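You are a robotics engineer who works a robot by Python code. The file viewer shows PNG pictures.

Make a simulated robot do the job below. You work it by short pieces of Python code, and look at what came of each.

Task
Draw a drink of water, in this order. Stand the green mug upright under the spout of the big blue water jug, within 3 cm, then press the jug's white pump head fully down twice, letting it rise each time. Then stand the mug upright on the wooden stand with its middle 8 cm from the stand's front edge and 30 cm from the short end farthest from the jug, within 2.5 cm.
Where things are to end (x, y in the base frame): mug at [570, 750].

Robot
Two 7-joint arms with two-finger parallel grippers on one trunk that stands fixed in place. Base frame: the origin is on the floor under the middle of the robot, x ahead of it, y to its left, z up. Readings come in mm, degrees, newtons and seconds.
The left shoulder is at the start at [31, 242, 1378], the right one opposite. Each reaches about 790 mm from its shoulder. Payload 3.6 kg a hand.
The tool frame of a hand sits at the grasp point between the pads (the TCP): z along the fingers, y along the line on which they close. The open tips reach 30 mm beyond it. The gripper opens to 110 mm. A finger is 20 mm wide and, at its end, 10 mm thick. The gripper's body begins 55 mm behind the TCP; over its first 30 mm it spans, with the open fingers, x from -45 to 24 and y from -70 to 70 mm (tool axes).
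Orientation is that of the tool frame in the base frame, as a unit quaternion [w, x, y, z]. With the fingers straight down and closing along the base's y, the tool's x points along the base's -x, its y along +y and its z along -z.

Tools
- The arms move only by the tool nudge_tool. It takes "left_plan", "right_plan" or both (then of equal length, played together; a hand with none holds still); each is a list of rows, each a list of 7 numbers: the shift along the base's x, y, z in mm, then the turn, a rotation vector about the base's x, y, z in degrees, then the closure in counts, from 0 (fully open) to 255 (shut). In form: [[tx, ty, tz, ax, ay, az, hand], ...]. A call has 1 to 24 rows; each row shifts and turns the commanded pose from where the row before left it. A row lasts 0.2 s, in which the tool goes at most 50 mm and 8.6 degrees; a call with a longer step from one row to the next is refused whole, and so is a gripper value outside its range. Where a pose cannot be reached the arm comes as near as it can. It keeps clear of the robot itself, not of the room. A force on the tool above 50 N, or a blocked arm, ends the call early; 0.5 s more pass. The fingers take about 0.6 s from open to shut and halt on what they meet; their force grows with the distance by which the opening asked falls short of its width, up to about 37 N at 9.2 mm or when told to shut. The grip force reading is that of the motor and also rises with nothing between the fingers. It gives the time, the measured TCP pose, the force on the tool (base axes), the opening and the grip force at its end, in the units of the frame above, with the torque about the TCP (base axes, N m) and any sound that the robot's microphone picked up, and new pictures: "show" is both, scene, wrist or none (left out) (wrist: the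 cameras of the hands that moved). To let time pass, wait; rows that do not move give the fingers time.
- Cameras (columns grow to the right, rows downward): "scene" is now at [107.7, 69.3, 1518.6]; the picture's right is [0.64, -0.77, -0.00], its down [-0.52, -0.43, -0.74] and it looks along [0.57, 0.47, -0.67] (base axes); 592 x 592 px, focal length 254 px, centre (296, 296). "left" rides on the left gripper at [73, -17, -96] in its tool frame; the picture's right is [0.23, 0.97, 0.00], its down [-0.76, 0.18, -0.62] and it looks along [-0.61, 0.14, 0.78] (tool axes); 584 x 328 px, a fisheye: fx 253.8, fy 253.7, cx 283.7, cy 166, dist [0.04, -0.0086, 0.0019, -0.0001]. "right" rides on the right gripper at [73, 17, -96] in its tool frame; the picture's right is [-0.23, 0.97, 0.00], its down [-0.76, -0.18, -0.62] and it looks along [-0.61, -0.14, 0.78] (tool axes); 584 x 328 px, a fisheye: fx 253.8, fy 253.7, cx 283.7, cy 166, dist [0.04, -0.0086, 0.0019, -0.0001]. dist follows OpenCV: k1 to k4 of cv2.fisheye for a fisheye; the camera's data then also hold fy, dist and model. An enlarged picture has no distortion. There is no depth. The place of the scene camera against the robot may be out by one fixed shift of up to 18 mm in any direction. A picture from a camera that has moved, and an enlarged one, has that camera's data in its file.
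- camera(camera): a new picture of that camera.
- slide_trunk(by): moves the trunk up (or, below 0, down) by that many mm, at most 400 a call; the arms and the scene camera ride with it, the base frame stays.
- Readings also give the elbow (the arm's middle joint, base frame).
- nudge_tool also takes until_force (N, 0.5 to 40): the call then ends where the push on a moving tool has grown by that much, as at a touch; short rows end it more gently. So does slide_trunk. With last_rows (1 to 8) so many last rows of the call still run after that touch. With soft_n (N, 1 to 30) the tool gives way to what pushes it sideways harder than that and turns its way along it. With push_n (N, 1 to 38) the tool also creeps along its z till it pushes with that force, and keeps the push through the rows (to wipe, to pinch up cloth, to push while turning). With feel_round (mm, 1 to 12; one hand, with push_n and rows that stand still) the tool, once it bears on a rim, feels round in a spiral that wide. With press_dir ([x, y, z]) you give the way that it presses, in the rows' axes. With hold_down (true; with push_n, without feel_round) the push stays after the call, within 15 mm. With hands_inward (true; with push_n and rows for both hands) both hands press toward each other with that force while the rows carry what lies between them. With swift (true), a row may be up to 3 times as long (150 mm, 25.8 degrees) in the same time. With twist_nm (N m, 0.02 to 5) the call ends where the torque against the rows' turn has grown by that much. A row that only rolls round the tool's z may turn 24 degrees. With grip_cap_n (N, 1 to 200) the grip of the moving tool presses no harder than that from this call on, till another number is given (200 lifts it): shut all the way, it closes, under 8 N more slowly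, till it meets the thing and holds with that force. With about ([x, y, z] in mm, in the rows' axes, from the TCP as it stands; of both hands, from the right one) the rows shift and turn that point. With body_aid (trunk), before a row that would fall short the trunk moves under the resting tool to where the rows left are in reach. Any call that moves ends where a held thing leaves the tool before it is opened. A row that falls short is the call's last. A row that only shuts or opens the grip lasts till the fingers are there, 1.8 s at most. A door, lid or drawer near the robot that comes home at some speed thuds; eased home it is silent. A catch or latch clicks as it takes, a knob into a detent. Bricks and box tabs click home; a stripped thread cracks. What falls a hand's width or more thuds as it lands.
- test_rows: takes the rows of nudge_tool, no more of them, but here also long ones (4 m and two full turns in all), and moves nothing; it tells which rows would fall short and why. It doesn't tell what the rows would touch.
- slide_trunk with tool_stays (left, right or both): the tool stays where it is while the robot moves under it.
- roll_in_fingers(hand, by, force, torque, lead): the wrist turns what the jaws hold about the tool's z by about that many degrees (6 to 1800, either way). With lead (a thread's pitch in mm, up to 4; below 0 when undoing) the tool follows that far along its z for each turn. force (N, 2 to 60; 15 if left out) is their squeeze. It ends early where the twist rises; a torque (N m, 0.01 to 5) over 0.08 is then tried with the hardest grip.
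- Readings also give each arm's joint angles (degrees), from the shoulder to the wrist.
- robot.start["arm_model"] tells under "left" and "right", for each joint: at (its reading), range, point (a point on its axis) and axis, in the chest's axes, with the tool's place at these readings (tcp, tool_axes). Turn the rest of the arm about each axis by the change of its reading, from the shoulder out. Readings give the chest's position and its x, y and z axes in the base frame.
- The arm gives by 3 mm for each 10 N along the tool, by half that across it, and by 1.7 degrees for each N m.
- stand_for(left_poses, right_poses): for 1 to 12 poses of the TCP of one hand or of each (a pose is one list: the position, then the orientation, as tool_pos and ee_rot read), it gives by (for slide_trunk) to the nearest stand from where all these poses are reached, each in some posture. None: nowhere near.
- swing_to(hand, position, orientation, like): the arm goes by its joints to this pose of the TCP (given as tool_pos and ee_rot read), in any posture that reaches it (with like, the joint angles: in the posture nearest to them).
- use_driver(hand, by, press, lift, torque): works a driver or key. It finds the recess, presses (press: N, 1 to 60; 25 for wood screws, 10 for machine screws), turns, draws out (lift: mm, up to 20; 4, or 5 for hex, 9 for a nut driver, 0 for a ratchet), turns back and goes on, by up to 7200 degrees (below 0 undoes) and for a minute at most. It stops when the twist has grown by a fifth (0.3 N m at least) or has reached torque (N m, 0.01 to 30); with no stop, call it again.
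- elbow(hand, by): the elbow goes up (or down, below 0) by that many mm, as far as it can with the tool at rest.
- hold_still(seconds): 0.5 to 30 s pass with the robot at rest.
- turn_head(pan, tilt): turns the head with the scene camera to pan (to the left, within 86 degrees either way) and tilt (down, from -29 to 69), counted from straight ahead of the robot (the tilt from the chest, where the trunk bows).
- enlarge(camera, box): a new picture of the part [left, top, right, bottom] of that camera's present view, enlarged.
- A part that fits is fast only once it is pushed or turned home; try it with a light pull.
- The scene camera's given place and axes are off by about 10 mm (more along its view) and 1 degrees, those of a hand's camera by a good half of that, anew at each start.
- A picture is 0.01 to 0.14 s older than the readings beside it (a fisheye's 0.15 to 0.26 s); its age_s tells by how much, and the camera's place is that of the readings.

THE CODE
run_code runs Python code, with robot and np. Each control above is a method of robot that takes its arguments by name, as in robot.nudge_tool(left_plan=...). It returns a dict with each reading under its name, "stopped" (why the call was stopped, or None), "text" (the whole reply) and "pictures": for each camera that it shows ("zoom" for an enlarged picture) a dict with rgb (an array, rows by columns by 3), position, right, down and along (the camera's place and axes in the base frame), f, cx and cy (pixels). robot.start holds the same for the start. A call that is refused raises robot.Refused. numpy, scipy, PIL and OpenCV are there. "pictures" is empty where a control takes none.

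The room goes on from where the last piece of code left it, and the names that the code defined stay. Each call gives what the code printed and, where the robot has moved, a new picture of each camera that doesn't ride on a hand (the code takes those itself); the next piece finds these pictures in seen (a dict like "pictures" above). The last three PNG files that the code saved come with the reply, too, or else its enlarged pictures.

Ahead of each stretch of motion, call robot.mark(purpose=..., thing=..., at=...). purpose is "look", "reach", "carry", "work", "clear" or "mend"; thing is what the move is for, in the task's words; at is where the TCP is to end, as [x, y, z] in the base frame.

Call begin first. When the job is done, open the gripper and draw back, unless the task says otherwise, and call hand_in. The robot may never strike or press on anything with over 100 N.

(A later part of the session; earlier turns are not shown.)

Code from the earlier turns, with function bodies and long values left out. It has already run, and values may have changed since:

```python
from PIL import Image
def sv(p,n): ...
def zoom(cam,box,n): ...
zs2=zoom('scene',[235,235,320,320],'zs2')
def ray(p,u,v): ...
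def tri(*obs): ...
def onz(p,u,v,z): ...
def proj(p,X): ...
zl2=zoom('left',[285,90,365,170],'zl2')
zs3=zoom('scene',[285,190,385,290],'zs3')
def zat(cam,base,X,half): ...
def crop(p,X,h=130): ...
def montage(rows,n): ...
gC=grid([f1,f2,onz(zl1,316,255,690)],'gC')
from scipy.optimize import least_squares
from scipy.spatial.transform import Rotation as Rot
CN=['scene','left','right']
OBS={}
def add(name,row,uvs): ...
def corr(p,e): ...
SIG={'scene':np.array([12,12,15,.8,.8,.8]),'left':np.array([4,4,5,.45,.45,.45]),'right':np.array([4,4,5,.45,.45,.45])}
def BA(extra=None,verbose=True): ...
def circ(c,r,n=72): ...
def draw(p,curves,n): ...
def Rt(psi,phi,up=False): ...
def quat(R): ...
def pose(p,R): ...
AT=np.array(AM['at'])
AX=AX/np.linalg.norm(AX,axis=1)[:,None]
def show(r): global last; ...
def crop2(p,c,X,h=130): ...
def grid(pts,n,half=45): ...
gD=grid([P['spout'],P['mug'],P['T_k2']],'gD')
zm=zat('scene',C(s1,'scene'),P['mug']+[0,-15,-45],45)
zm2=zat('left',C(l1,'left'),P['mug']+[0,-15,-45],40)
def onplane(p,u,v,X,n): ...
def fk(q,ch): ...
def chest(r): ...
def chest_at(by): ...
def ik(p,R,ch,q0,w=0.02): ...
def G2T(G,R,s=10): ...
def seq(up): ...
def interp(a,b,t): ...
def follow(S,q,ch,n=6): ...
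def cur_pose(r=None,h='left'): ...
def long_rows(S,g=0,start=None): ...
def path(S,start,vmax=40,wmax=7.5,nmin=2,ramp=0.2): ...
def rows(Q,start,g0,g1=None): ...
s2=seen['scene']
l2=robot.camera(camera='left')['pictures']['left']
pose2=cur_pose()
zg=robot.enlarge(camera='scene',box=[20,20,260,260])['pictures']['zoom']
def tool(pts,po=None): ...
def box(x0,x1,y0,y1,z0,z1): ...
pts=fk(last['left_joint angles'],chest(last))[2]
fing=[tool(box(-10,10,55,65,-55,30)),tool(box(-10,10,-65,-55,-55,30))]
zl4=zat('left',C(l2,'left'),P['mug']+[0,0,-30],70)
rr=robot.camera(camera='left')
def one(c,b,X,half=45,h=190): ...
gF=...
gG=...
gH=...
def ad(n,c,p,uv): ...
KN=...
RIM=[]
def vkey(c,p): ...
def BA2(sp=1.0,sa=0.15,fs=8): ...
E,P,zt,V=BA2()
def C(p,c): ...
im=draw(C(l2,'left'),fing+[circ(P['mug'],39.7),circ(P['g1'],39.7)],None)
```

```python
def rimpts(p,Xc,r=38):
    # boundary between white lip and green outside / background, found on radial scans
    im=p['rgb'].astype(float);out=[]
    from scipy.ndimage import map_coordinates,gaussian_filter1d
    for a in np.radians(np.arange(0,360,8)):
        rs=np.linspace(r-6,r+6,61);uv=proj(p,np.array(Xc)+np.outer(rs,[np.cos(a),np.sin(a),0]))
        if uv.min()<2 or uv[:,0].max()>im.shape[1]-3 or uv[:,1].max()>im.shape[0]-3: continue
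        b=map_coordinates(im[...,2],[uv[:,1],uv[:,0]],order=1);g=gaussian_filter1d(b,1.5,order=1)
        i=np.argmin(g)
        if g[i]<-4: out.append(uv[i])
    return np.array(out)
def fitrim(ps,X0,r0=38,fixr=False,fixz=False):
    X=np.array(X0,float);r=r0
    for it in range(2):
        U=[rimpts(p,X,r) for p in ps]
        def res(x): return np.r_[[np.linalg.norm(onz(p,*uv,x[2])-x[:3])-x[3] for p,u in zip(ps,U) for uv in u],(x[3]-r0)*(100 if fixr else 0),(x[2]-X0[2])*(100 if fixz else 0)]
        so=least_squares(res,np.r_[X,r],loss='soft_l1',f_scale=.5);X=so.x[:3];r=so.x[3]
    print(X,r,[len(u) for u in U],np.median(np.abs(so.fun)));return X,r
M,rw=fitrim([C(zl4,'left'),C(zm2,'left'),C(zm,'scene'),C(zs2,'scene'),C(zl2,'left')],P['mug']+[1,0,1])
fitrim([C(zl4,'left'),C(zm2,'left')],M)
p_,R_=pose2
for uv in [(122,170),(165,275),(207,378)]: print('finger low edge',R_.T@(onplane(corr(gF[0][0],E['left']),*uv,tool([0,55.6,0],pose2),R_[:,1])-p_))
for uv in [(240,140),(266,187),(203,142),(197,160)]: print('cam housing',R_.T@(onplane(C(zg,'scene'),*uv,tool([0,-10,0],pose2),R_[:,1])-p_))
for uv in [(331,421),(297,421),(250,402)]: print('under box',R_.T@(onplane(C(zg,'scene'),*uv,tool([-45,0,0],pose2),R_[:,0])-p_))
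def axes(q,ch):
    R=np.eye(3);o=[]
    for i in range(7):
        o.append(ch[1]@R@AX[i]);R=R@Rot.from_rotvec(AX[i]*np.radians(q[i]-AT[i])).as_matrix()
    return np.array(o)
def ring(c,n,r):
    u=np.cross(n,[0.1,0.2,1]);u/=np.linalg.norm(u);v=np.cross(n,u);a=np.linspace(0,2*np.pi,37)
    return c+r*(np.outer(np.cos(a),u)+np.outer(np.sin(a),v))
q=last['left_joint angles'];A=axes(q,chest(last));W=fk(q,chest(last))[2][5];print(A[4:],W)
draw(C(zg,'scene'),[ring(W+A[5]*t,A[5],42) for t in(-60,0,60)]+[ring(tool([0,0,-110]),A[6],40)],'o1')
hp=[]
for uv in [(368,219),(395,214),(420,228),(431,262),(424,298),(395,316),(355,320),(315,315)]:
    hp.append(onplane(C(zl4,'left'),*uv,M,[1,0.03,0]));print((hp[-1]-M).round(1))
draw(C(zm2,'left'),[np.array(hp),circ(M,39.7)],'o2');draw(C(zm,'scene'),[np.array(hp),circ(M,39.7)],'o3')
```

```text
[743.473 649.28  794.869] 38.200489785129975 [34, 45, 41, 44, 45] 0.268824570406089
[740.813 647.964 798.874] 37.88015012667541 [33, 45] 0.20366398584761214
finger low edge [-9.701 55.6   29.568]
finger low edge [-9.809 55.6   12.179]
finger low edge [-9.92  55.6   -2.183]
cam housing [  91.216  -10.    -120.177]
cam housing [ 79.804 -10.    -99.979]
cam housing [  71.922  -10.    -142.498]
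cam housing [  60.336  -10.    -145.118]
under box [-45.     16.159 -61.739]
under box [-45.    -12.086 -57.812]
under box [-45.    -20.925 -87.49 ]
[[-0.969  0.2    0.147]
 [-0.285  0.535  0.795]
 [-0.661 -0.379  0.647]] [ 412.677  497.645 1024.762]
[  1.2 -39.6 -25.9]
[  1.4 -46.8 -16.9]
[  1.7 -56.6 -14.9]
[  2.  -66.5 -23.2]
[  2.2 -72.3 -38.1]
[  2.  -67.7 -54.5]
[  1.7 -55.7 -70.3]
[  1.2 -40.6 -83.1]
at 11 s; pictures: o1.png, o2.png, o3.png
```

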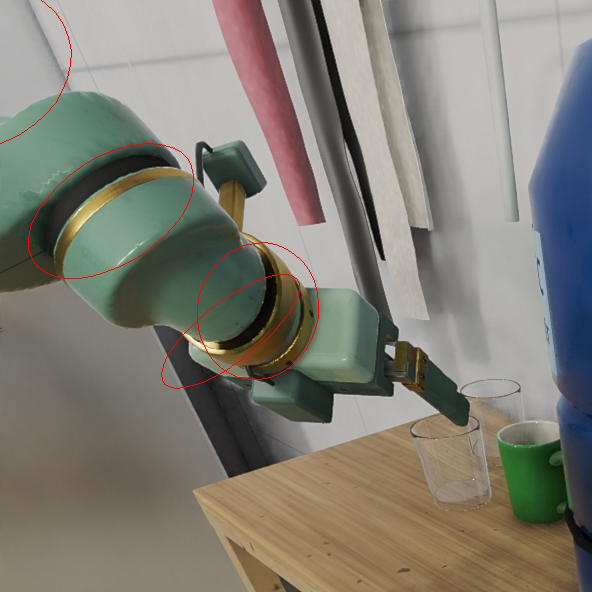

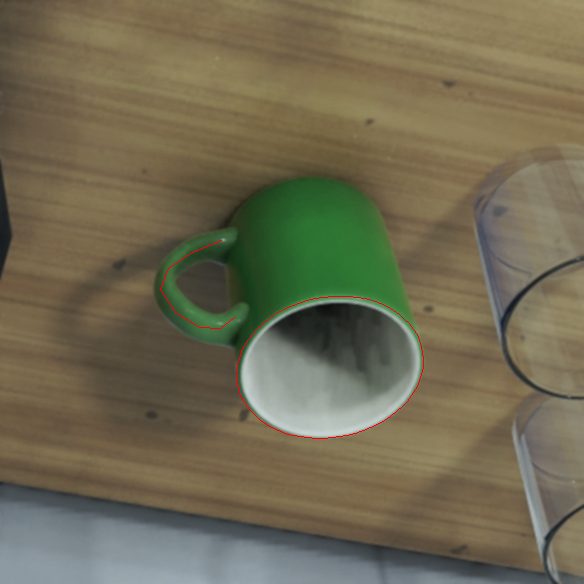

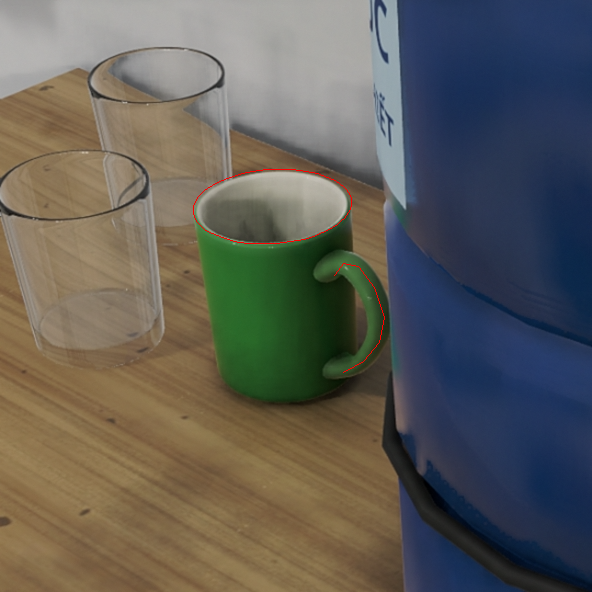

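```python
M=np.array([743,649,796.]);JUG=P['pump'][:2].copy();SP=P['spout'].copy()
def bx(x0,x1,y0,y1,z0,z1,st=4):
    g=[np.linspace(a,b,int(abs(b-a)/st)+2) for a,b in((x0,x1),(y0,y1),(z0,z1))]
    return np.stack(np.meshgrid(*g),-1).reshape(-1,3)
def hand_pts(w):
    h=w/2;F=[]
    for sg in(1,-1): F+=[bx(-10,10,sg*h,sg*(h+10),15,30,2.5),bx(-10,10,sg*h,sg*(h+16),-35,15,2.5),bx(-13,13,sg*h,sg*(h+22),-55,-35)]
    B=[bx(-24,24,-70,70,-90,-50,7),bx(-47,-20,-25,25,-110,-55,6),bx(20,93,-40,8,-147,-93,8)]
    a=np.linspace(0,2*np.pi,16)
    for z in np.linspace(-220,-90,10): B.append(np.stack([46*np.cos(a),46*np.sin(a),z+0*a],1))
    return np.vstack(F),np.vstack(B)
def dcyl(X,c,r,z0,z1):
    dr=np.linalg.norm(X[:,:2]-np.array(c)[:2],axis=1)-r;dz=np.maximum(z0-X[:,2],X[:,2]-z1)
    return float(np.min(np.where((dr<0)&(dz<0),np.maximum(dr,dz),np.hypot(np.maximum(dr,0),np.maximum(dz,0)))))
HP=np.array([[38,-20],[43,-16.5],[48,-14],[53,-13.5],[59,-15],[63,-19],[67,-24],[69.5,-31],[70.5,-38],[69,-46],[65,-56],[57,-67],[48,-75],[38,-81]])
def handle(m,th): return np.array(m)+np.stack([HP[:,0]*np.cos(np.radians(th)),HP[:,0]*np.sin(np.radians(th)),HP[:,1]],1)
from scipy.spatial.distance import cdist
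def clear(po,w,m=None,th=None):
    F,B=[tool(x,po) for x in hand_pts(w)];X=np.vstack([F,B])
    o={'jug':min(dcyl(X,JUG,138,698,1050),dcyl(X,JUG,145,790,825),dcyl(X,JUG,100,1050,1110),dcyl(X,JUG,40,1100,1189)),'spout':min(dcyl(X,SP,6,997,1175),cdist(X,np.linspace([*SP[:2],1168],[*JUG,1168],20)).min()-6),'g1':dcyl(X,P['g1'],40,698,794),'table':X[:,2].min()-698}
    if m is not None:
        H=handle(m,th);o.update(hF=cdist(F,H).min()-6,hB=cdist(B,H).min()-6,mF=dcyl(F,m,39.7,m[2]-98,m[2]),mB=dcyl(B,m,39.7,m[2]-98,m[2]),hJug=dcyl(H,JUG,145,698,1050)-6,mJug=np.linalg.norm(m[:2]-JUG)-185,mG=min(np.linalg.norm(m[:2]-P['g1'][:2])-80,dcyl(H,P['g1'],40,698,794)-6))
    return {k:round(float(v)) for k,v in o.items()}
ch=chest(last);qn=np.array(last['left_joint angles'])
for psi in(38,42,46):
  for phi in(40,45):
    R0=Rt(psi,phi,True);G=M-[0,0,15]
    q,e=ik(G2T(G,R0),R0,ch,qn)
    print(psi,phi,q.round(0),round(e,1));print('  shut',clear((G2T(G,R0),R0),79,M,-90));print('  open',clear((G2T(G,R0),R0),100,M,-90));print('  -30 ',clear((G2T(G,R0,40),R0),100,M,-90));print('  -55 ',clear((G2T(G,R0,65),R0),100,M,-90))
print('strap',[onplane(C(s2,'scene'),*uv,[*JUG,800],[.82,.57,0]) for uv in [(248,230),(381,228)]])
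```

```text
38 40 [  91.   60.  -53.   60. -156.   65.   23.] 0.0
  shut {'jug': 29, 'spout': 59, 'g1': 16, 'table': 62, 'hF': 2, 'hB': 26, 'mF': 0, 'mB': 20, 'hJug': 67, 'mJug': 103, 'mG': 32}
  open {'jug': 29, 'spout': 59, 'g1': 6, 'table': 62, 'hF': 7, 'hB': 26, 'mF': 10, 'mB': 20, 'hJug': 67, 'mJug': 103, 'mG': 32}
  -30  {'jug': 25, 'spout': 36, 'g1': 17, 'table': 82, 'hF': 7, 'hB': 56, 'mF': 10, 'mB': 50, 'hJug': 67, 'mJug': 103, 'mG': 32}
  -55  {'jug': 17, 'spout': 25, 'g1': 33, 'table': 98, 'hF': 10, 'hB': 81, 'mF': 19, 'mB': 75, 'hJug': 67, 'mJug': 103, 'mG': 32}
38 45 [  95.   58.  -55.   54. -152.   70.   16.] 0.0
  shut {'jug': 31, 'spout': 42, 'g1': 16, 'table': 62, 'hF': 4, 'hB': 29, 'mF': 0, 'mB': 21, 'hJug': 67, 'mJug': 103, 'mG': 32}
  open {'jug': 31, 'spout': 42, 'g1': 6, 'table': 62, 'hF': 9, 'hB': 29, 'mF': 10, 'mB': 21, 'hJug': 67, 'mJug': 103, 'mG': 32}
  -30  {'jug': 28, 'spout': 40, 'g1': 16, 'table': 83, 'hF': 9, 'hB': 58, 'mF': 10, 'mB': 51, 'hJug': 67, 'mJug': 103, 'mG': 32}
  -55  {'jug': 20, 'spout': 24, 'g1': 33, 'table': 101, 'hF': 12, 'hB': 83, 'mF': 19, 'mB': 76, 'hJug': 67, 'mJug': 103, 'mG': 32}
42 40 [  92.   59.  -54.   59. -160.   68.   27.] 0.0
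  shut {'jug': 17, 'spout': 57, 'g1': 17, 'table': 62, 'hF': 5, 'hB': 24, 'mF': 0, 'mB': 20, 'hJug': 67, 'mJug': 103, 'mG': 32}
  open {'jug': 17, 'spout': 57, 'g1': 8, 'table': 62, 'hF': 10, 'hB': 24, 'mF': 10, 'mB': 20, 'hJug': 67, 'mJug': 103, 'mG': 32}
  -30  {'jug': 14, 'spout': 32, 'g1': 19, 'table': 82, 'hF': 10, 'hB': 54, 'mF': 10, 'mB': 50, 'hJug': 67, 'mJug': 103, 'mG': 32}
  -55  {'jug': 11, 'spout': 18, 'g1': 37, 'table': 98, 'hF': 11, 'hB': 79, 'mF': 19, 'mB': 75, 'hJug': 67, 'mJug': 103, 'mG': 32}
42 45 [  96.   57.  -56.   54. -156.   72.   20.] 0.0
  shut {'jug': 20, 'spout': 38, 'g1': 17, 'table': 62, 'hF': 7, 'hB': 26, 'mF': 0, 'mB': 21, 'hJug': 67, 'mJug': 103, 'mG': 32}
  open {'jug': 20, 'spout': 38, 'g1': 7, 'table': 62, 'hF': 12, 'hB': 26, 'mF': 10, 'mB': 21, 'hJug': 67, 'mJug': 103, 'mG': 32}
  -30  {'jug': 16, 'spout': 37, 'g1': 18, 'table': 83, 'hF': 12, 'hB': 56, 'mF': 10, 'mB': 51, 'hJug': 67, 'mJug': 103, 'mG': 32}
  -55  {'jug': 14, 'spout': 19, 'g1': 36, 'table': 101, 'hF': 14, 'hB': 81, 'mF': 19, 'mB': 76, 'hJug': 67, 'mJug': 103, 'mG': 32}
46 40 [  93.   58.  -56.   58. -164.   71.   30.] 0.0
  shut {'jug': 6, 'spout': 55, 'g1': 18, 'table': 62, 'hF': 7, 'hB': 22, 'mF': 0, 'mB': 20, 'hJug': 67, 'mJug': 103, 'mG': 32}
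  open {'jug': 6, 'spout': 55, 'g1': 9, 'table': 62, 'hF': 13, 'hB': 22, 'mF': 10, 'mB': 20, 'hJug': 67, 'mJug': 103, 'mG': 32}
  -30  {'jug': 1, 'spout': 30, 'g1': 22, 'table': 82, 'hF': 13, 'hB': 52, 'mF': 10, 'mB': 50, 'hJug': 67, 'mJug': 103, 'mG': 32}
  -55  {'jug': -1, 'spout': 13, 'g1': 40, 'table': 98, 'hF': 13, 'hB': 77, 'mF': 19, 'mB': 75, 'hJug': 67, 'mJug': 103, 'mG': 32}
46 45 [  97.   56.  -57.   53. -159.   74.   24.] 0.0
  shut {'jug': 10, 'spout': 36, 'g1': 18, 'table': 62, 'hF': 9, 'hB': 25, 'mF': 0, 'mB': 21, 'hJug': 67, 'mJug': 103, 'mG': 32}
  open {'jug': 10, 'spout': 36, 'g1': 9, 'table': 62, 'hF': 15, 'hB': 25, 'mF': 10, 'mB': 21, 'hJug': 67, 'mJug': 103, 'mG': 32}
  -30  {'jug': 4, 'spout': 35, 'g1': 21, 'table': 83, 'hF': 15, 'hB': 54, 'mF': 10, 'mB': 51, 'hJug': 67, 'mJug': 103, 'mG': 32}
  -55  {'jug': 0, 'spout': 14, 'g1': 39, 'table': 101, 'hF': 16, 'hB': 79, 'mF': 19, 'mB': 76, 'hJug': 67, 'mJug': 103, 'mG': 32}
strap [array([636.095, 481.652, 787.059]), array([801.797, 243.274, 804.462])]
at 11 s; pictures: none, as the robot has not moved
```

```python
def minclear(Q,w,m=None,th=None,start=None):
    K=[start or cur_pose()]+list(Q);o={}
    for a,b in zip(K,K[1:]):
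        for t in(.5,1):
            for k,v in clear(interp(a,b,t),w,m,th).items(): o[k]=min(o.get(k,1e9),v)
    return o
def cnt(w): return int(round((110-w)/110*255))
R0=Rt(39,45,True);G0=M-[0,0,15]
st=cur_pose();Q=path([(np.array([640,592,842.]),Rt(31,43,True)),(G2T(G0,R0,60),R0)],st,vmax=28,ramp=.3)
mc=minclear(Q,100,M,-90);print(len(Q),mc)
LP=rows(Q,st,cnt(96));t=robot.test_rows(left_plan=LP+long_rows([(G2T(G0,R0),R0)],cnt(96),Q[-1]));print(t['text'])
if min(mc.values())>10 and 'every row' in t['text']:
    robot.mark(purpose='reach',thing='green mug',at=list(map(float,G2T(G0,R0))))
    show(robot.nudge_tool(left_plan=LP))
    l3=robot.camera(camera='left')['pictures']['left'];pose3=cur_pose()
    cur=[circ(M,38.1),circ(P['g1'],39.7),handle(M,-90)]
    draw(C(l3,'left'),cur,None).resize((1168,656),Image.LANCZOS).save('o2.png')
    zl5=zat('left',C(l3,'left'),M+[0,-12,0],100);draw(C(zl5,'left'),cur,'o3')
    fitrim([C(zl5,'left')],M,38.1,fixr=True);fitrim([C(zl5,'left'),C(zl4,'left')],M,38.1)
```

```text
11 {'jug': 17, 'spout': 25, 'g1': 29, 'table': 97, 'hF': 10, 'hB': 78, 'mF': 16, 'mB': 71, 'hJug': 67, 'mJug': 103, 'mG': 32}
every row is in reach
at 11 s; pictures: scene
```

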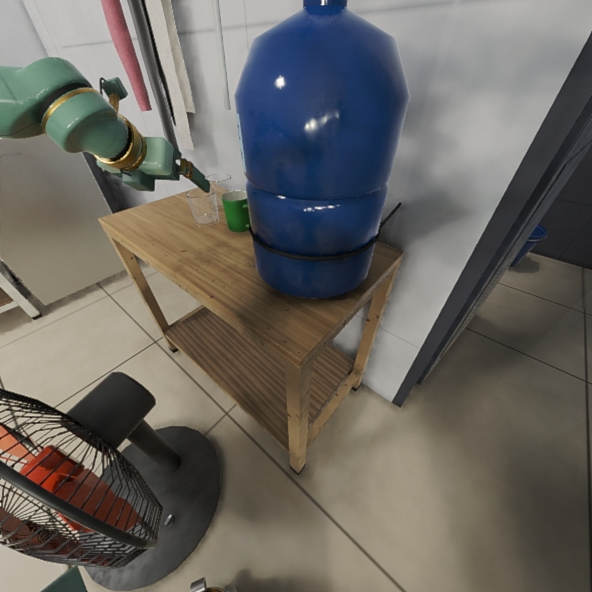

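```python
st=cur_pose();Q=path([(np.array([640,592,842.]),Rt(31,43,True)),(G2T(G0,R0,64),R0)],st,vmax=28,ramp=.3)
mc=minclear(Q,100,M,-90);print(len(Q),mc)
LP=rows(Q,st,cnt(96))
if min(mc.values())>=10:
    robot.mark(purpose='reach',thing='green mug',at=list(map(float,G2T(G0,R0))))
    show(robot.nudge_tool(left_plan=LP))
    l3=robot.camera(camera='left')['pictures']['left'];pose3=cur_pose()
    cur=[circ(M,38.1),circ(P['g1'],39.7),handle(M,-90)]
    draw(C(l3,'left'),cur,None).resize((1168,656),Image.LANCZOS).save('o2.png')
    zl5=zat('left',C(l3,'left'),M+[0,-12,0],100);draw(C(zl5,'left'),cur,'o3')
    fitrim([C(zl5,'left')],M,38.1,fixr=True);fitrim([C(zl5,'left'),C(zl4,'left')],M,38.1)
```

```text
10 {'jug': 17, 'spout': 23, 'g1': 32, 'table': 100, 'hF': 12, 'hB': 82, 'mF': 18, 'mB': 75, 'hJug': 67, 'mJug': 103, 'mG': 32}
clock: 14.1
left_tool_pos: [708.3, 620.1, 824.6]
left_ee_rot: [-0.13, 0.871, 0.308, 0.36]
left_contact_force: [-1.0, -1.1, -0.6]
left_torque: [-0.02, -0.01, 0.05]
left_grip_width: 96.2
left_grasp_force: 0.1
left_joint angles: [-24.0, 122.4, 26.5, 71.7, -113.5, 47.6, 48.0]
left_elbow: [326.1, 501.1, 1031.5]
right_tool_pos: [393.7, -123.0, 1067.3]
right_ee_rot: [-0.001, 0.002, 1.0, 0.003]
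right_contact_force: [-0.2, -0.6, -0.2]
right_torque: [0.01, 0.0, -0.02]
right_grip_width: 110.1
right_grasp_force: 0.0
right_joint angles: [162.8, 33.2, -79.6, 106.7, -92.1, 138.9, -146.6]
right_elbow: [355.4, -388.0, 1144.8]
left joints allow a turn about the tool's z of: [220.0, -130.0]
trunk travel left (down, up): [-62.0, 701.0]
chest position: [156.2, -0.3, 946.5]
chest axes: [[0.9013, -0.0002, -0.4331], [0.0001, 1.0, -0.0002], [0.4331, 0.0001, 0.9013]]
head pan, tilt: [39.8, 42.2]
[745.106 649.068 796.628] 38.099998692403084 [45] 0.04684741035433149
[746.093 649.692 794.095] 38.65873713295362 [45, 33] 0.19140876498682502
at 14 s; pictures: scene, o2.png, o3.png
```

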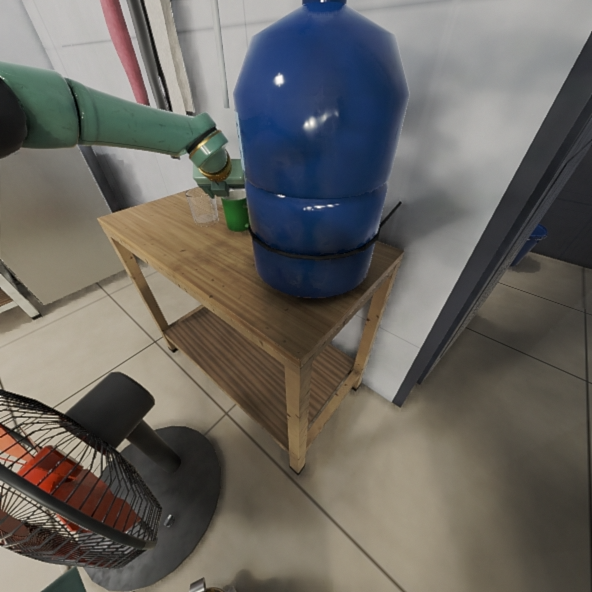

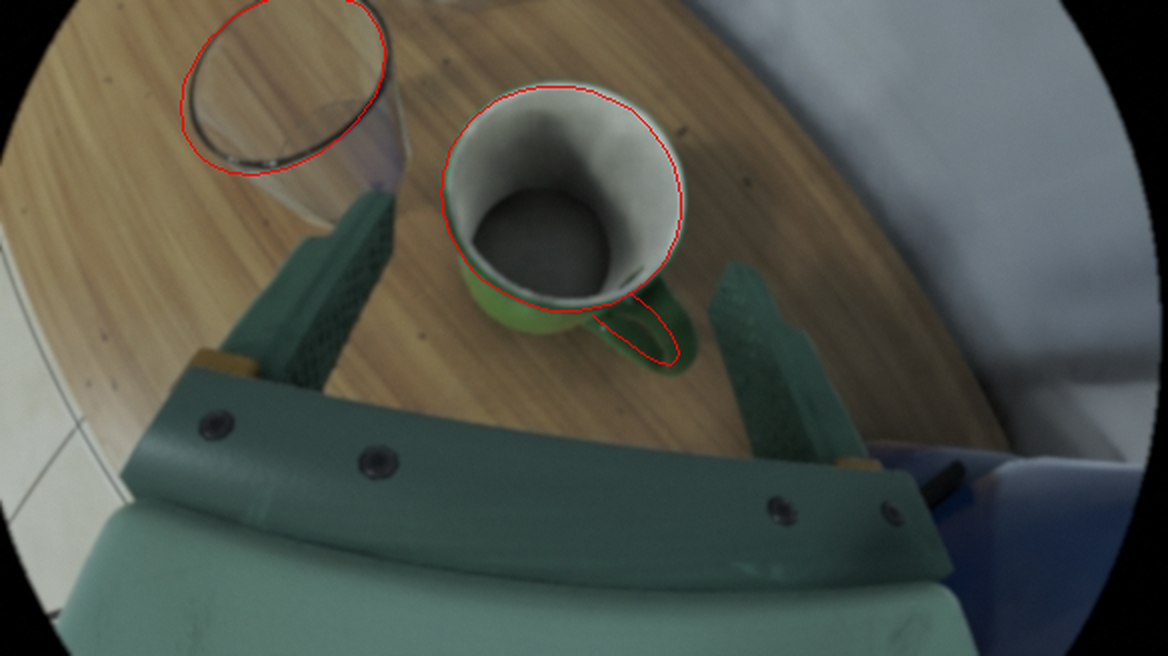

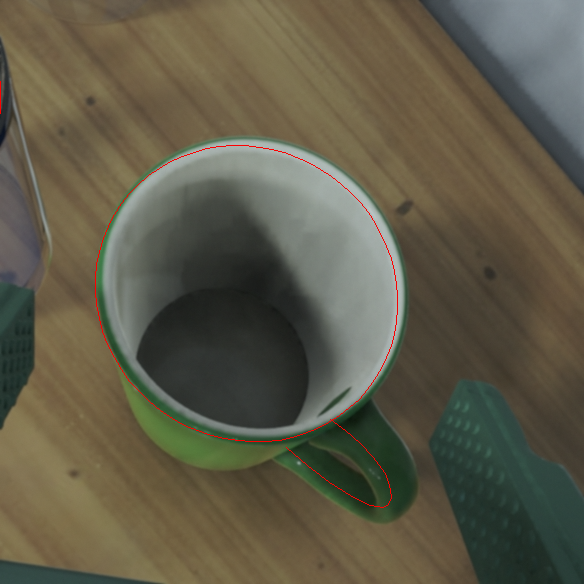

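```python
M=np.array([745.4,649.3,795.7]);G0=M-[0,0,15];P['g1']=P['g1']+[3,0,0]
st=cur_pose();Q=path([(G2T(G0,R0),R0)],st,vmax=16,ramp=.35)
print(minclear(Q,96,M,-90))
robot.mark(purpose='reach',thing='green mug',at=list(map(float,G2T(G0,R0))))
def brief(r):
    global last
    last=r
    print({k:v for k,v in r.items() if k not in('text','pictures') and not k.startswith('right') and not k.startswith('chest') and not k.startswith('head') and not k.startswith('trunk')})
brief(robot.nudge_tool(left_plan=rows(Q,st,cnt(96))))
if not last['stopped'] and np.linalg.norm(last['left_contact_force'])<3:
    brief(robot.nudge_tool(left_plan=[[0,0,0,0,0,0,255]]))
l4=robot.camera(camera='left')['pictures']['left'];pose4=cur_pose()
cur=[circ(M,38.1),circ(P['g1'],39.7),handle(M,-90)]
draw(C(l4,'left'),cur,None).resize((1168,656),Image.LANCZOS).save('o2.png')
zl6=zat('left',C(l4,'left'),M,110);M4,_=fitrim([C(zl6,'left')],M,38.3,fixr=True)
```

```text
{'jug': 19, 'spout': 23, 'g1': 8, 'table': 61, 'hF': 6, 'hB': 28, 'mF': 8, 'mB': 21, 'hJug': 68, 'mJug': 104, 'mG': 32}
{'stopped': None, 'clock': 15.8, 'left_tool_pos': [739.4, 645.2, 787.6], 'left_ee_rot': [-0.127, 0.87, 0.309, 0.362], 'left_contact_force': [-0.1, 0.7, -0.1], 'left_torque': [0.03, 0.0, 0.02], 'left_grip_width': 96.2, 'left_grasp_force': 0.1, 'left_joint angles': [-40.0, 127.1, 33.7, 54.3, -100.3, 40.0, 39.4], 'left_elbow': [365.4, 480.7, 998.8], "left joints allow a turn about the tool's z of": [210.0, -130.0]}
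{'stopped': None, 'clock': 16.7, 'left_tool_pos': [740.3, 644.9, 787.3], 'left_ee_rot': [-0.129, 0.871, 0.307, 0.362], 'left_contact_force': [1.3, 1.9, 2.4], 'left_mean force': [0.76, 0.62, 1.15], 'left_torque': [0.07, 0.01, 0.01], 'left_grip_width': 77.8, 'left_grasp_force': 37.5, 'left_joint angles': [-39.7, 127.1, 33.3, 54.7, -100.9, 39.9, 39.9], 'left_elbow': [365.8, 482.1, 1000.0], "left joints allow a turn about the tool's z of": [210.0, -130.0]}
[745.453 649.509 793.911] 38.299961265154096 [45] 0.34888964306472303
at 17 s; pictures: scene, o2.png
```

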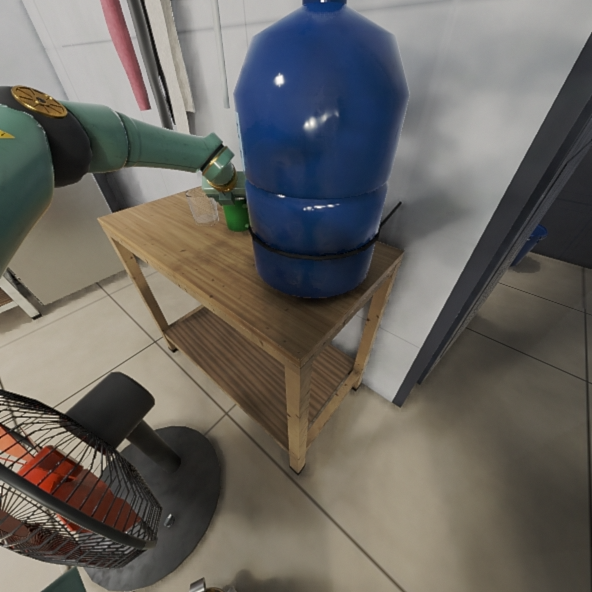

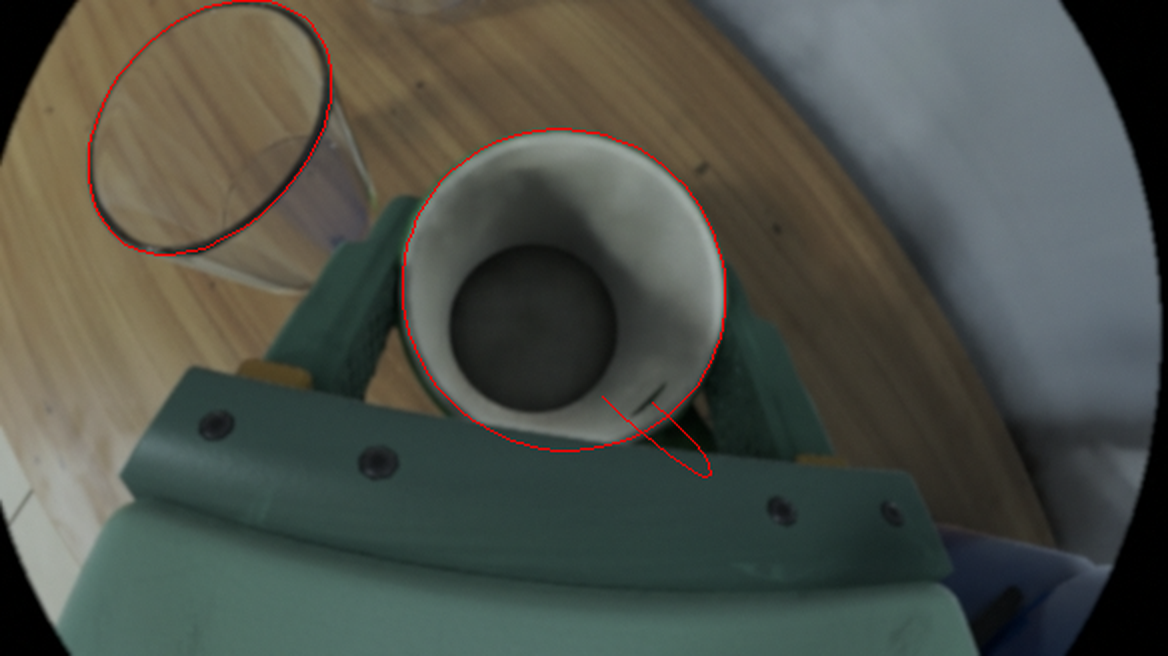

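```python
vl=np.array([[*SP[:2],z] for z in (698,1160)])
im=Image.new('RGB',(1184,592));im.paste(draw(C(zs3,'scene'),[vl,circ(P['pump'],33)],None),(0,0));im.paste(draw(C(zl2,'left'),[vl],None),(592,0));im.save('o1.png')
pg,Rg=cur_pose();mt=Rg.T@(M-pg);print(mt)
def held(m,dpsi):
    R_=Rot.from_euler('z',dpsi,degrees=True).as_matrix()@Rg;return np.array(m,float)-R_@mt,R_
M1=np.array([689,566,M[2]])
for psi in(5,-5,-15,-25,-35,-45):
    po=held(M1,psi-39);q,e=ik(*po,chest(last),np.array(last['left_joint angles']))
    print(psi,q.round(0),round(e,1),clear(po,95,M1,-90+psi-39))
```

```text
[10.703 -0.243 -1.144]
5 [-25. 105.  37.  83. -98.  37.   4.] 0.0 {'jug': -4, 'spout': 57, 'g1': 82, 'table': 61, 'hF': 8, 'hB': 27, 'mF': 8, 'mB': 21, 'hJug': 11, 'mJug': 22, 'mG': 106}
-5 [-33. 104.  47.  78. -82.  40. -23.] 0.0 {'jug': 0, 'spout': 57, 'g1': 82, 'table': 61, 'hF': 8, 'hB': 27, 'mF': 8, 'mB': 21, 'hJug': 22, 'mJug': 22, 'mG': 106}
-15 [-41. 104.  56.  71. -69.  47. -48.] 0.0 {'jug': 3, 'spout': 58, 'g1': 74, 'table': 61, 'hF': 8, 'hB': 27, 'mF': 8, 'mB': 21, 'hJug': 34, 'mJug': 22, 'mG': 106}
-25 [-48. 107.  63.  61. -60.  58. -69.] 0.0 {'jug': 8, 'spout': 58, 'g1': 65, 'table': 61, 'hF': 8, 'hB': 27, 'mF': 8, 'mB': 21, 'hJug': 46, 'mJug': 22, 'mG': 106}
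-35 [-54. 112.  68.  49. -57.  71. -89.] 0.1 {'jug': 14, 'spout': 59, 'g1': 57, 'table': 61, 'hF': 8, 'hB': 27, 'mF': 8, 'mB': 21, 'hJug': 54, 'mJug': 22, 'mG': 106}
-45 [ -60.  120.   72.   31.  -58.   90. -110.] 0.1 {'jug': 21, 'spout': 59, 'g1': 52, 'table': 61, 'hF': 8, 'hB': 27, 'mF': 8, 'mB': 21, 'hJug': 61, 'mJug': 22, 'mG': 106}
at 17 s; pictures: o1.png
```

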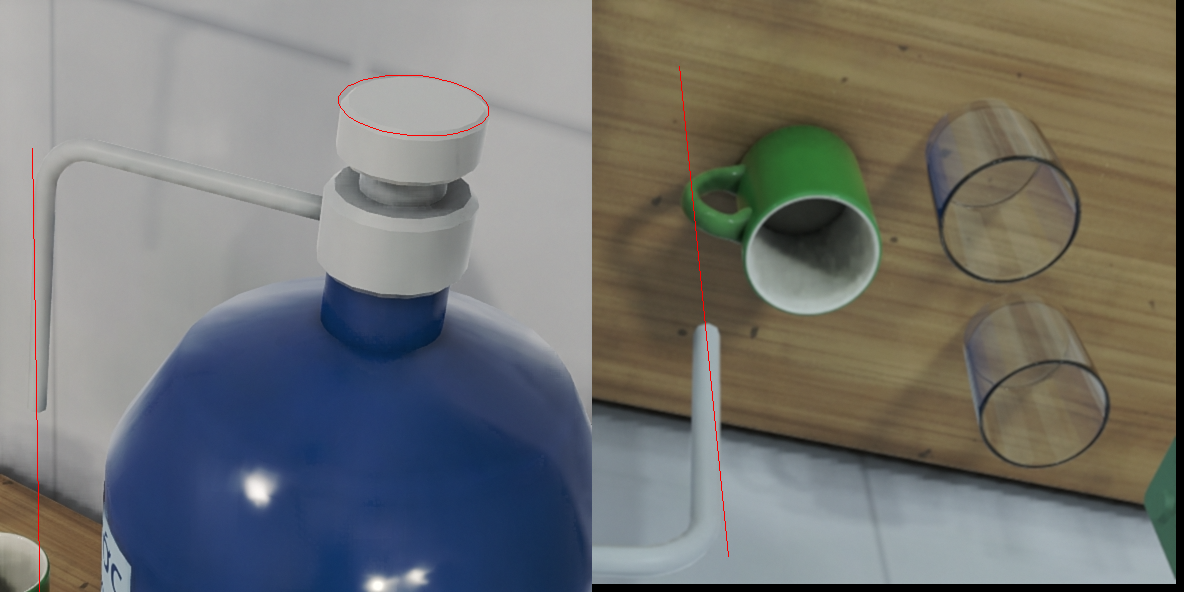

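```python
M1=np.array([688.5,568,M[2]]);up=np.array([0,0,1.])
def carryclear(Q,w,th0):
    o={}
    for p_,R_ in Q:
        th=th0+np.degrees(Rot.from_matrix(R_@Rg.T).as_rotvec()[2])
        for k,v in clear((p_,R_),w,p_+R_@mt,th).items(): o[k]=min(o.get(k,1e9),v)
    return {k:v for k,v in o.items() if k not in('hF','hB','mF','mB')}
st=cur_pose()
Q=path([held(M+[-3,-2,14],-2),held([716,624,M[2]+20],-27),held([693,585,M[2]+17],-58),held(M1+5*up,-71)],st,vmax=16,wmax=6,ramp=.2)
mc=carryclear(Q,80,-90);print(len(Q),mc)
LP=rows(Q,st,255);t=robot.test_rows(left_plan=LP);print(t['text'])
if min(mc.values())>=15 and 'every row' in t['text']:
    robot.mark(purpose='carry',thing='green mug',at=list(map(float,held(M1,-71)[0])))
    brief(robot.nudge_tool(left_plan=LP))
    l5=robot.camera(camera='left')['pictures']['left'];p_,R_=cur_pose();Mn=p_+R_@mt;print(Mn)
    draw(C(l5,'left'),[circ(Mn,38.1),circ([*SP[:2],Mn[2]],3),circ([*JUG,805],145)],None).resize((1168,656),Image.LANCZOS).save('o2.png')
    fitrim([C(zat('left',C(l5,'left'),Mn,110),'left')],Mn,38.3,fixr=True)
```

```text
16 {'jug': 17, 'spout': 35, 'g1': 15, 'table': 64, 'hJug': 51, 'mJug': 24, 'mG': 32}
every row is in reach
{'stopped': None, 'clock': 20.4, 'left_tool_pos': [682.9, 572.9, 791.1], 'left_ee_rot': [0.106, 0.888, -0.254, 0.369], 'left_contact_force': [0.5, 0.2, -2.5], 'left_torque': [0.03, -0.01, 0.02], 'left_grip_width': 77.8, 'left_grasp_force': 37.0, 'left_joint angles': [-45.8, 111.0, 55.8, 53.1, -51.1, 66.4, -85.3], 'left_elbow': [305.0, 523.7, 965.4], "left joints allow a turn about the tool's z of": [90.0, -300.0]}
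[688.75  569.547 799.494]
[687.434 568.511 797.461] 38.29995443726652 [45] 0.3234434985016321
at 20 s; pictures: scene, o2.png
```

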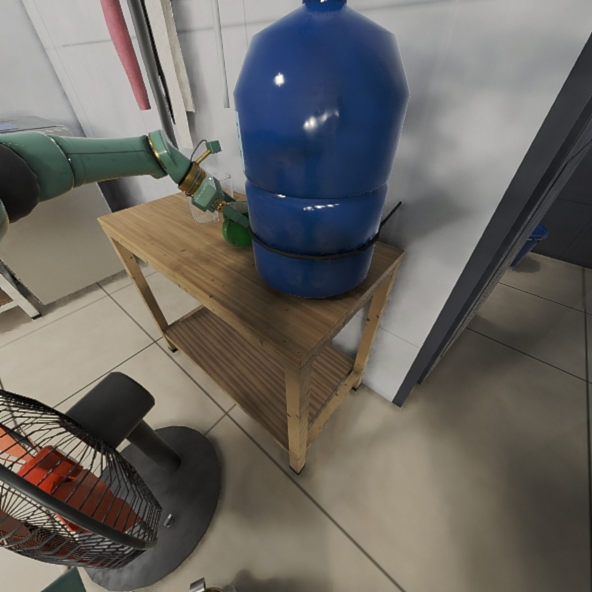

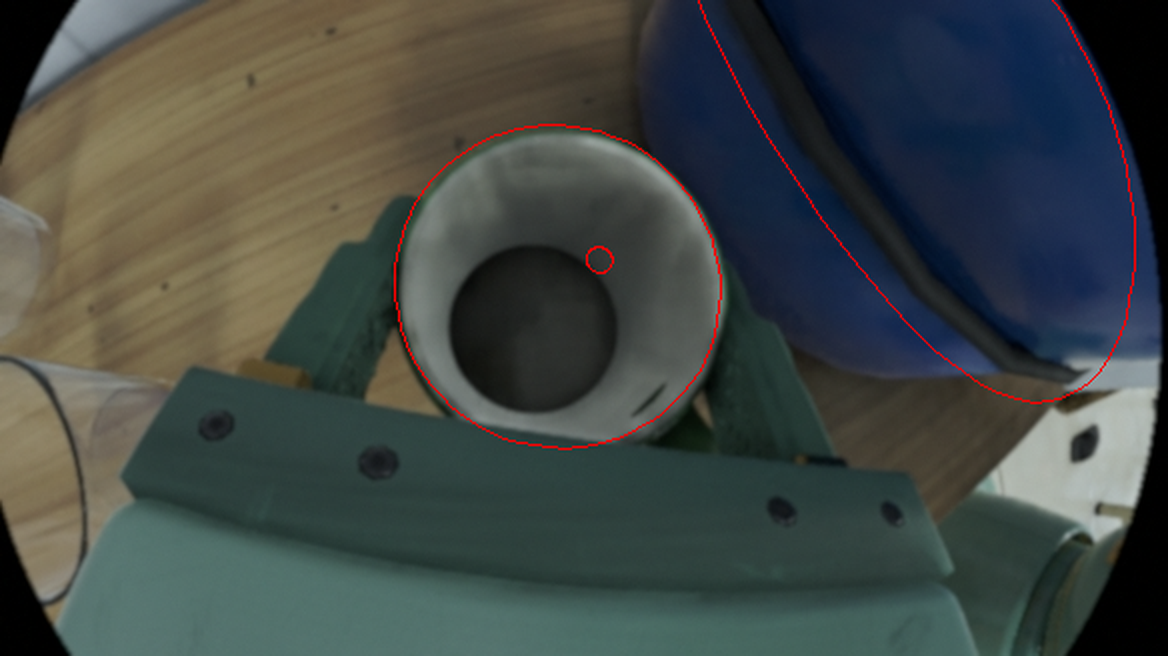

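```python
brief(robot.nudge_tool(left_plan=[[0.3,-0.5,-1.5,0,0,0,255]]*2+[[0,0,-1.2,0,0,0,255]]*5,until_force=3.5))
if last['left_contact_force'][2]>-0.5:
    pose_set=cur_pose()
    robot.mark(purpose='clear',thing='green mug',at=list(map(float,pose_set[0]-60*pose_set[1][:,2])))
    brief(robot.nudge_tool(left_plan=[[0,0,0,0,0,0,cnt(96)]]))
    l6=robot.camera(camera='left')['pictures']['left']
    M6,_=fitrim([C(zat('left',C(l6,'left'),M1,110),'left')],M1,38.3,fixr=True)
    draw(C(l6,'left'),[circ(M6,38.1),circ([*SP[:2],M6[2]],3)],None).resize((1168,656),Image.LANCZOS).save('o2.png')
```

```text
{'stopped': "stopped in row 6 (left hand): the force on the tool changed by as much as was asked; the commanded pose now lies on the row's line, as far along as the tool got", 'clock': 22.1, 'left_tool_pos': [682.2, 570.2, 787.8], 'left_ee_rot': [0.107, 0.888, -0.254, 0.368], 'left_contact_force': [-0.1, 0.1, -3.1], 'left_torque': [0.02, -0.02, -0.01], 'left_grip_width': 77.8, 'left_grasp_force': 37.0, 'left_joint angles': [-46.2, 111.0, 55.7, 53.7, -50.6, 65.3, -85.0], 'left_elbow': [306.1, 523.4, 964.3], "left joints allow a turn about the tool's z of": [90.0, -300.0], 'stopped in row 6 (left hand)': "the force on the tool changed by as much as was asked; the commanded pose now lies on the row's line, as far along as the tool got"}
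at 22 s; pictures: scene
```

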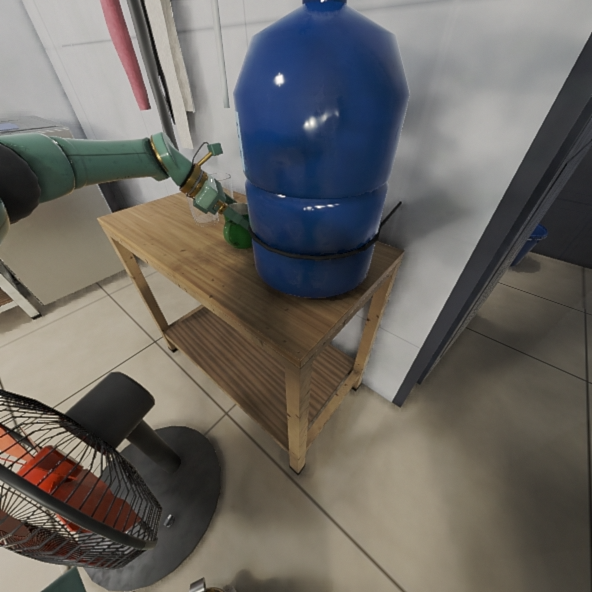

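```python
brief(robot.nudge_tool(left_plan=[[0,0,-1.2,0,0,0,255],[0,0,0,0,0,0,255],[0,0,0,0,0,0,cnt(96)]]))
pose_set=cur_pose()
l6=robot.camera(camera='left')['pictures']['left']
M6,_=fitrim([C(zat('left',C(l6,'left'),M1,110),'left')],M1,38.3,fixr=True)
draw(C(l6,'left'),[circ(M6,38.1),circ([*SP[:2],M6[2]],3)],None).resize((1168,656),Image.LANCZOS).save('o2.png')
# plan the way to the pump
ch=chest(last);PU=P['pump'].copy()
def tipT(X,R_): return np.array(X,float)-R_@np.array([-10,0,30.])
for psi,phi in [(10,25),(10,32),(10,40),(0,32),(-10,32)]:
    Rp=Rt(psi,phi,True)
    S=[(pose_set[0]-55*pose_set[1][:,2],pose_set[1]),(np.array([575,585,910.]),Rt(-24,42,True)),(np.array([560,500,1110.]),Rt(-8,36,True)),(np.array([610,410,1240.]),Rt(psi-3,phi,True)),(tipT(PU+[0,0,15],Rp),Rp),(tipT(PU+[0,0,-20],Rp),Rp)]
    print(psi,phi,robot.test_rows(left_plan=long_rows(S,30))['text'],np.linalg.norm(S[-2][0]-190*Rp[:,2]-fk(AT,ch)[2][1]))
    if (psi,phi)==(0,32): follow(S,last['left_joint angles'],ch)
```

```text
{'stopped': None, 'clock': 23.2, 'left_tool_pos': [683.3, 571.2, 787.0], 'left_ee_rot': [0.106, 0.888, -0.255, 0.368], 'left_contact_force': [-0.3, -0.2, -0.1], 'left_mean force': [0.26, -0.01, -0.03], 'left_torque': [0.01, 0.02, 0.0], 'left_grip_width': 96.8, 'left_grasp_force': 0.1, 'left_joint angles': [-46.4, 111.1, 55.7, 53.6, -50.4, 65.1, -85.1], 'left_elbow': [305.9, 523.1, 963.5], "left joints allow a turn about the tool's z of": [90.0, -300.0]}
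[688.184 564.888 794.73 ] 38.29993762360682 [45] 0.31479860709251994
10 25 every row is in reach 545.5316711640944
10 32 left hand would fall short: row 5 (row 5: joint 2 at its end (1 is at the shoulder); short by 8.0 mm and 0.0 degrees; another posture of the arm reaches the last pose; with body_aid the robot looks for a place from which the rows are in reach) 571.9531420054963
10 40 left hand would fall short: row 5, 6 (row 5: joint 2 at its end (1 is at the shoulder); short by 43.0 mm and 1.0 degrees; another posture of the arm reaches the last pose; with body_aid the robot looks for a place from which the rows are in reach) 602.6206623683411
0 32 every row is in reach 575.9375338228593
   [-37. 106.  54.  56. -60.  73. -84.] 0.0 [277. 535. 972.]
   [-17.  87.  64.  81. -93.  85. -61.] 0.0 [189. 554. 936.]
   [  -3.   99.   78.   91. -114.  101.  -26.] 0.0 [ 218.  544. 1005.]
   [  -3.  126.   80.   72. -114.  100.  -15.] 0.0 [ 276.  478. 1116.]
   [ -11.  146.   81.   46. -113.   94.  -17.] 0.0 [ 343.  390. 1156.]
   [ -13.  139.   82.   59. -115.   91.   -8.] 0.0 [ 336.  423. 1135.]
-10 32 every row is in reach 585.0541861695986
at 23 s; pictures: scene, o2.png
```

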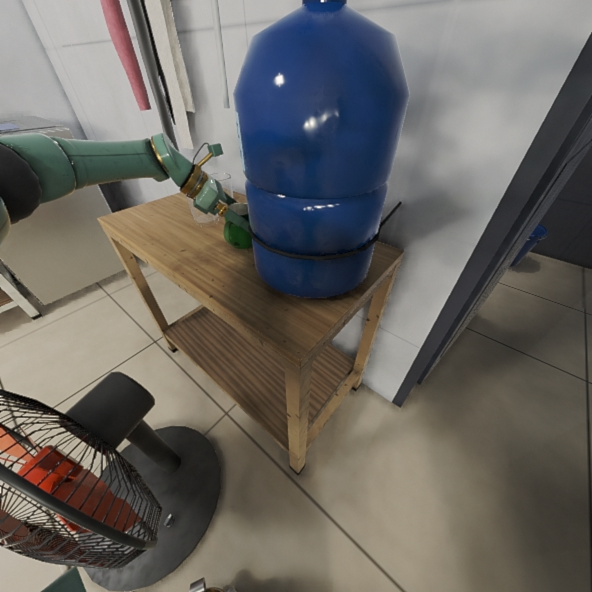

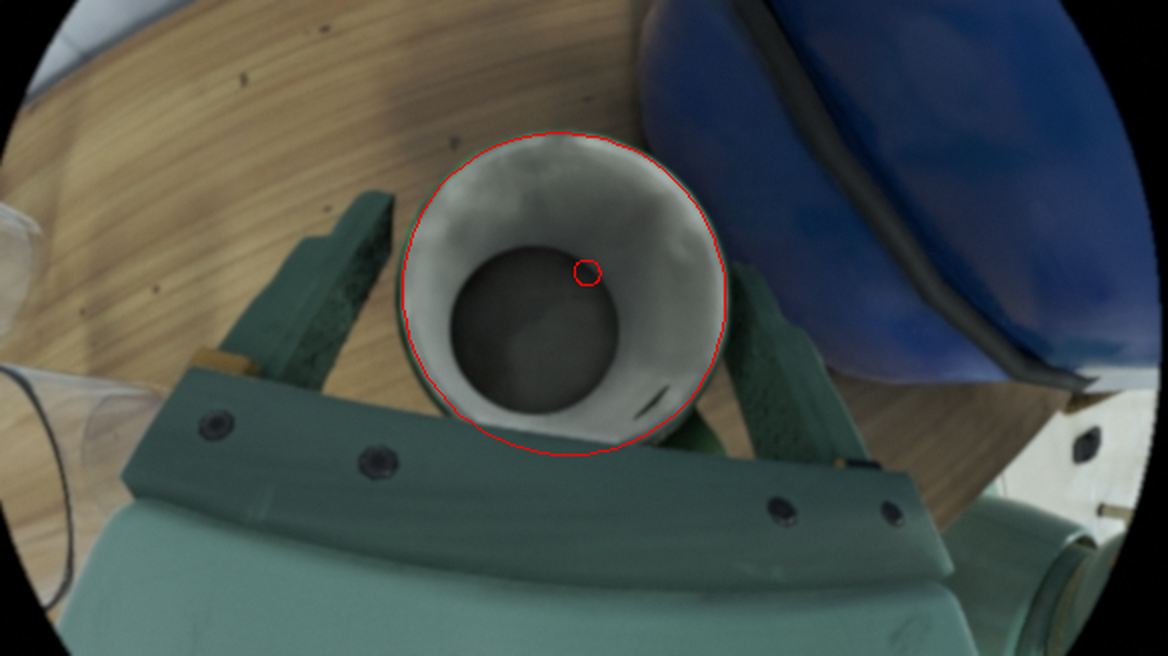

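```python
Rp=Rt(-3,27,True);st=cur_pose();M6[2]=795.5
S=[(st[0]-52*st[1][:,2],st[1]),(np.array([585,590,890.]),Rt(-26,42,True)),(np.array([555,520,1100.]),Rt(-14,34,True)),(np.array([610,410,1250.]),Rt(-6,28,True)),(tipT(PU+[0,0,12],Rp),Rp)]
Q=path(S,st,vmax=40,ramp=.28)
LP=rows(Q,st,cnt(96));k=[i for i,x in enumerate(Q) if x[0][2]>880][0]
for r_ in LP[k:]: r_[6]=255
mc=minclear(Q[:k+4],97,M6,-161);mc2=minclear(Q[k+4:],20,start=Q[k+3])
ph=min(dcyl(tool(np.vstack(hand_pts(10)),po),PU,35,1195,1228) for po in Q);print(len(Q),k,mc,mc2,ph)
t=robot.test_rows(left_plan=LP);print(t['text'])
if min(mc.values())>=6 and min(mc2.values())>20 and ph>8 and 'every row' in t['text']:
    robot.mark(purpose='reach',thing='white pump head',at=list(map(float,S[-1][0])))
    brief(robot.nudge_tool(left_plan=LP))
    l7=robot.camera(camera='left')['pictures']['left']
    draw(C(l7,'left'),[circ(PU,30),circ(PU,2),circ(M6,38),np.array([SP,[*SP[:2],795]])],None).resize((1168,656),Image.LANCZOS).save('o2.png')
```

```text
24 6 {'jug': 13, 'spout': 59, 'g1': 56, 'table': 62, 'hF': 5, 'hB': 29, 'mF': 3, 'mB': 23, 'hJug': 51, 'mJug': 21, 'mG': 107} {'jug': 48, 'spout': 66, 'g1': 257, 'table': 285} 10.441733167384427
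every row is in reach
at 23 s; pictures: scene
```

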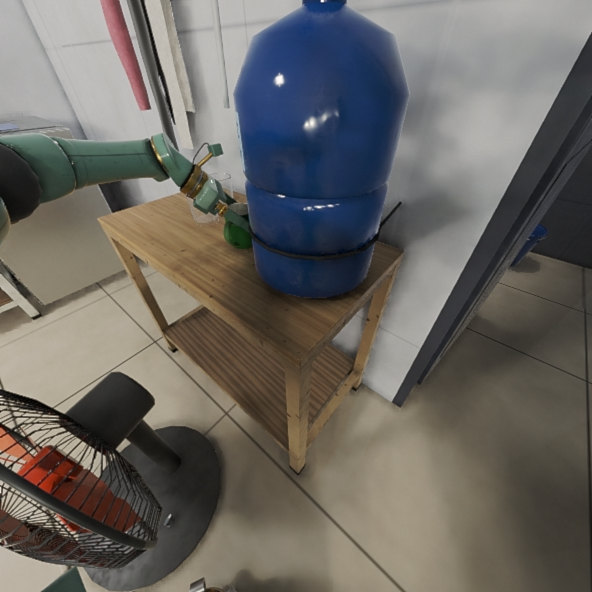

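```python
S=[(st[0]-d*st[1][:,2]+[-.5,-.8,0],st[1]) for d in(20,40,56)]+S[1:]
Q=path(S,st,vmax=40.5,ramp=.28)
LP=rows(Q,st,cnt(96));k=[i for i,x in enumerate(Q) if x[0][2]>880][0]
for r_ in LP[k:]: r_[6]=255
mc=minclear(Q[:k+4],97,M6,-161);mc2=minclear(Q[k+4:],20,start=Q[k+3])
ph=min(dcyl(tool(np.vstack(hand_pts(10)),po),PU,35,1195,1228) for po in Q);print(len(Q),k,mc,mc2,ph,np.linalg.norm(np.array(LP)[:,:3],axis=1).max())
t=robot.test_rows(left_plan=LP);print(t['text'])
if min(mc.values())>=6 and min(mc2.values())>20 and ph>8 and 'every row' in t['text']:
    robot.mark(purpose='reach',thing='white pump head',at=list(map(float,S[-1][0])))
    brief(robot.nudge_tool(left_plan=LP))
    l7=robot.camera(camera='left')['pictures']['left']
    draw(C(l7,'left'),[circ(PU,30),circ(PU,2),circ(M6,38),np.array([SP,[*SP[:2],795]])],None).resize((1168,656),Image.LANCZOS).save('o2.png')
    r7=robot.camera(camera='right')['pictures']['right'];sv(r7,'r7')
    zz=robot.enlarge(camera='scene',box=[150,90,320,260])['pictures']['zoom'];draw(C(zz,'scene'),[np.array([SP,[*SP[:2],795]])],'o3')
```

```text
23 6 {'jug': 13, 'spout': 59, 'g1': 58, 'table': 62, 'hF': 7, 'hB': 29, 'mF': 6, 'mB': 23, 'hJug': 51, 'mJug': 21, 'mG': 107} {'jug': 48, 'spout': 66, 'g1': 275, 'table': 303} 10.252546374741996 45.950684887905474
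every row is in reach
{'stopped': None, 'clock': 28.3, 'left_tool_pos': [697.3, 362.8, 1262.3], 'left_ee_rot': [0.016, 0.851, -0.022, 0.524], 'left_contact_force': [-0.5, -0.3, -0.3], 'left_torque': [0.01, 0.0, 0.01], 'left_grip_width': 0.2, 'left_grasp_force': 28.3, 'left_joint angles': [-10.2, 139.7, 79.4, 56.3, -108.4, 85.1, -10.5], 'left_elbow': [330.9, 423.2, 1144.6], "left joints allow a turn about the tool's z of": [160.0, -190.0]}
at 28 s; pictures: scene, o2.png, r7.png, o3.png
```

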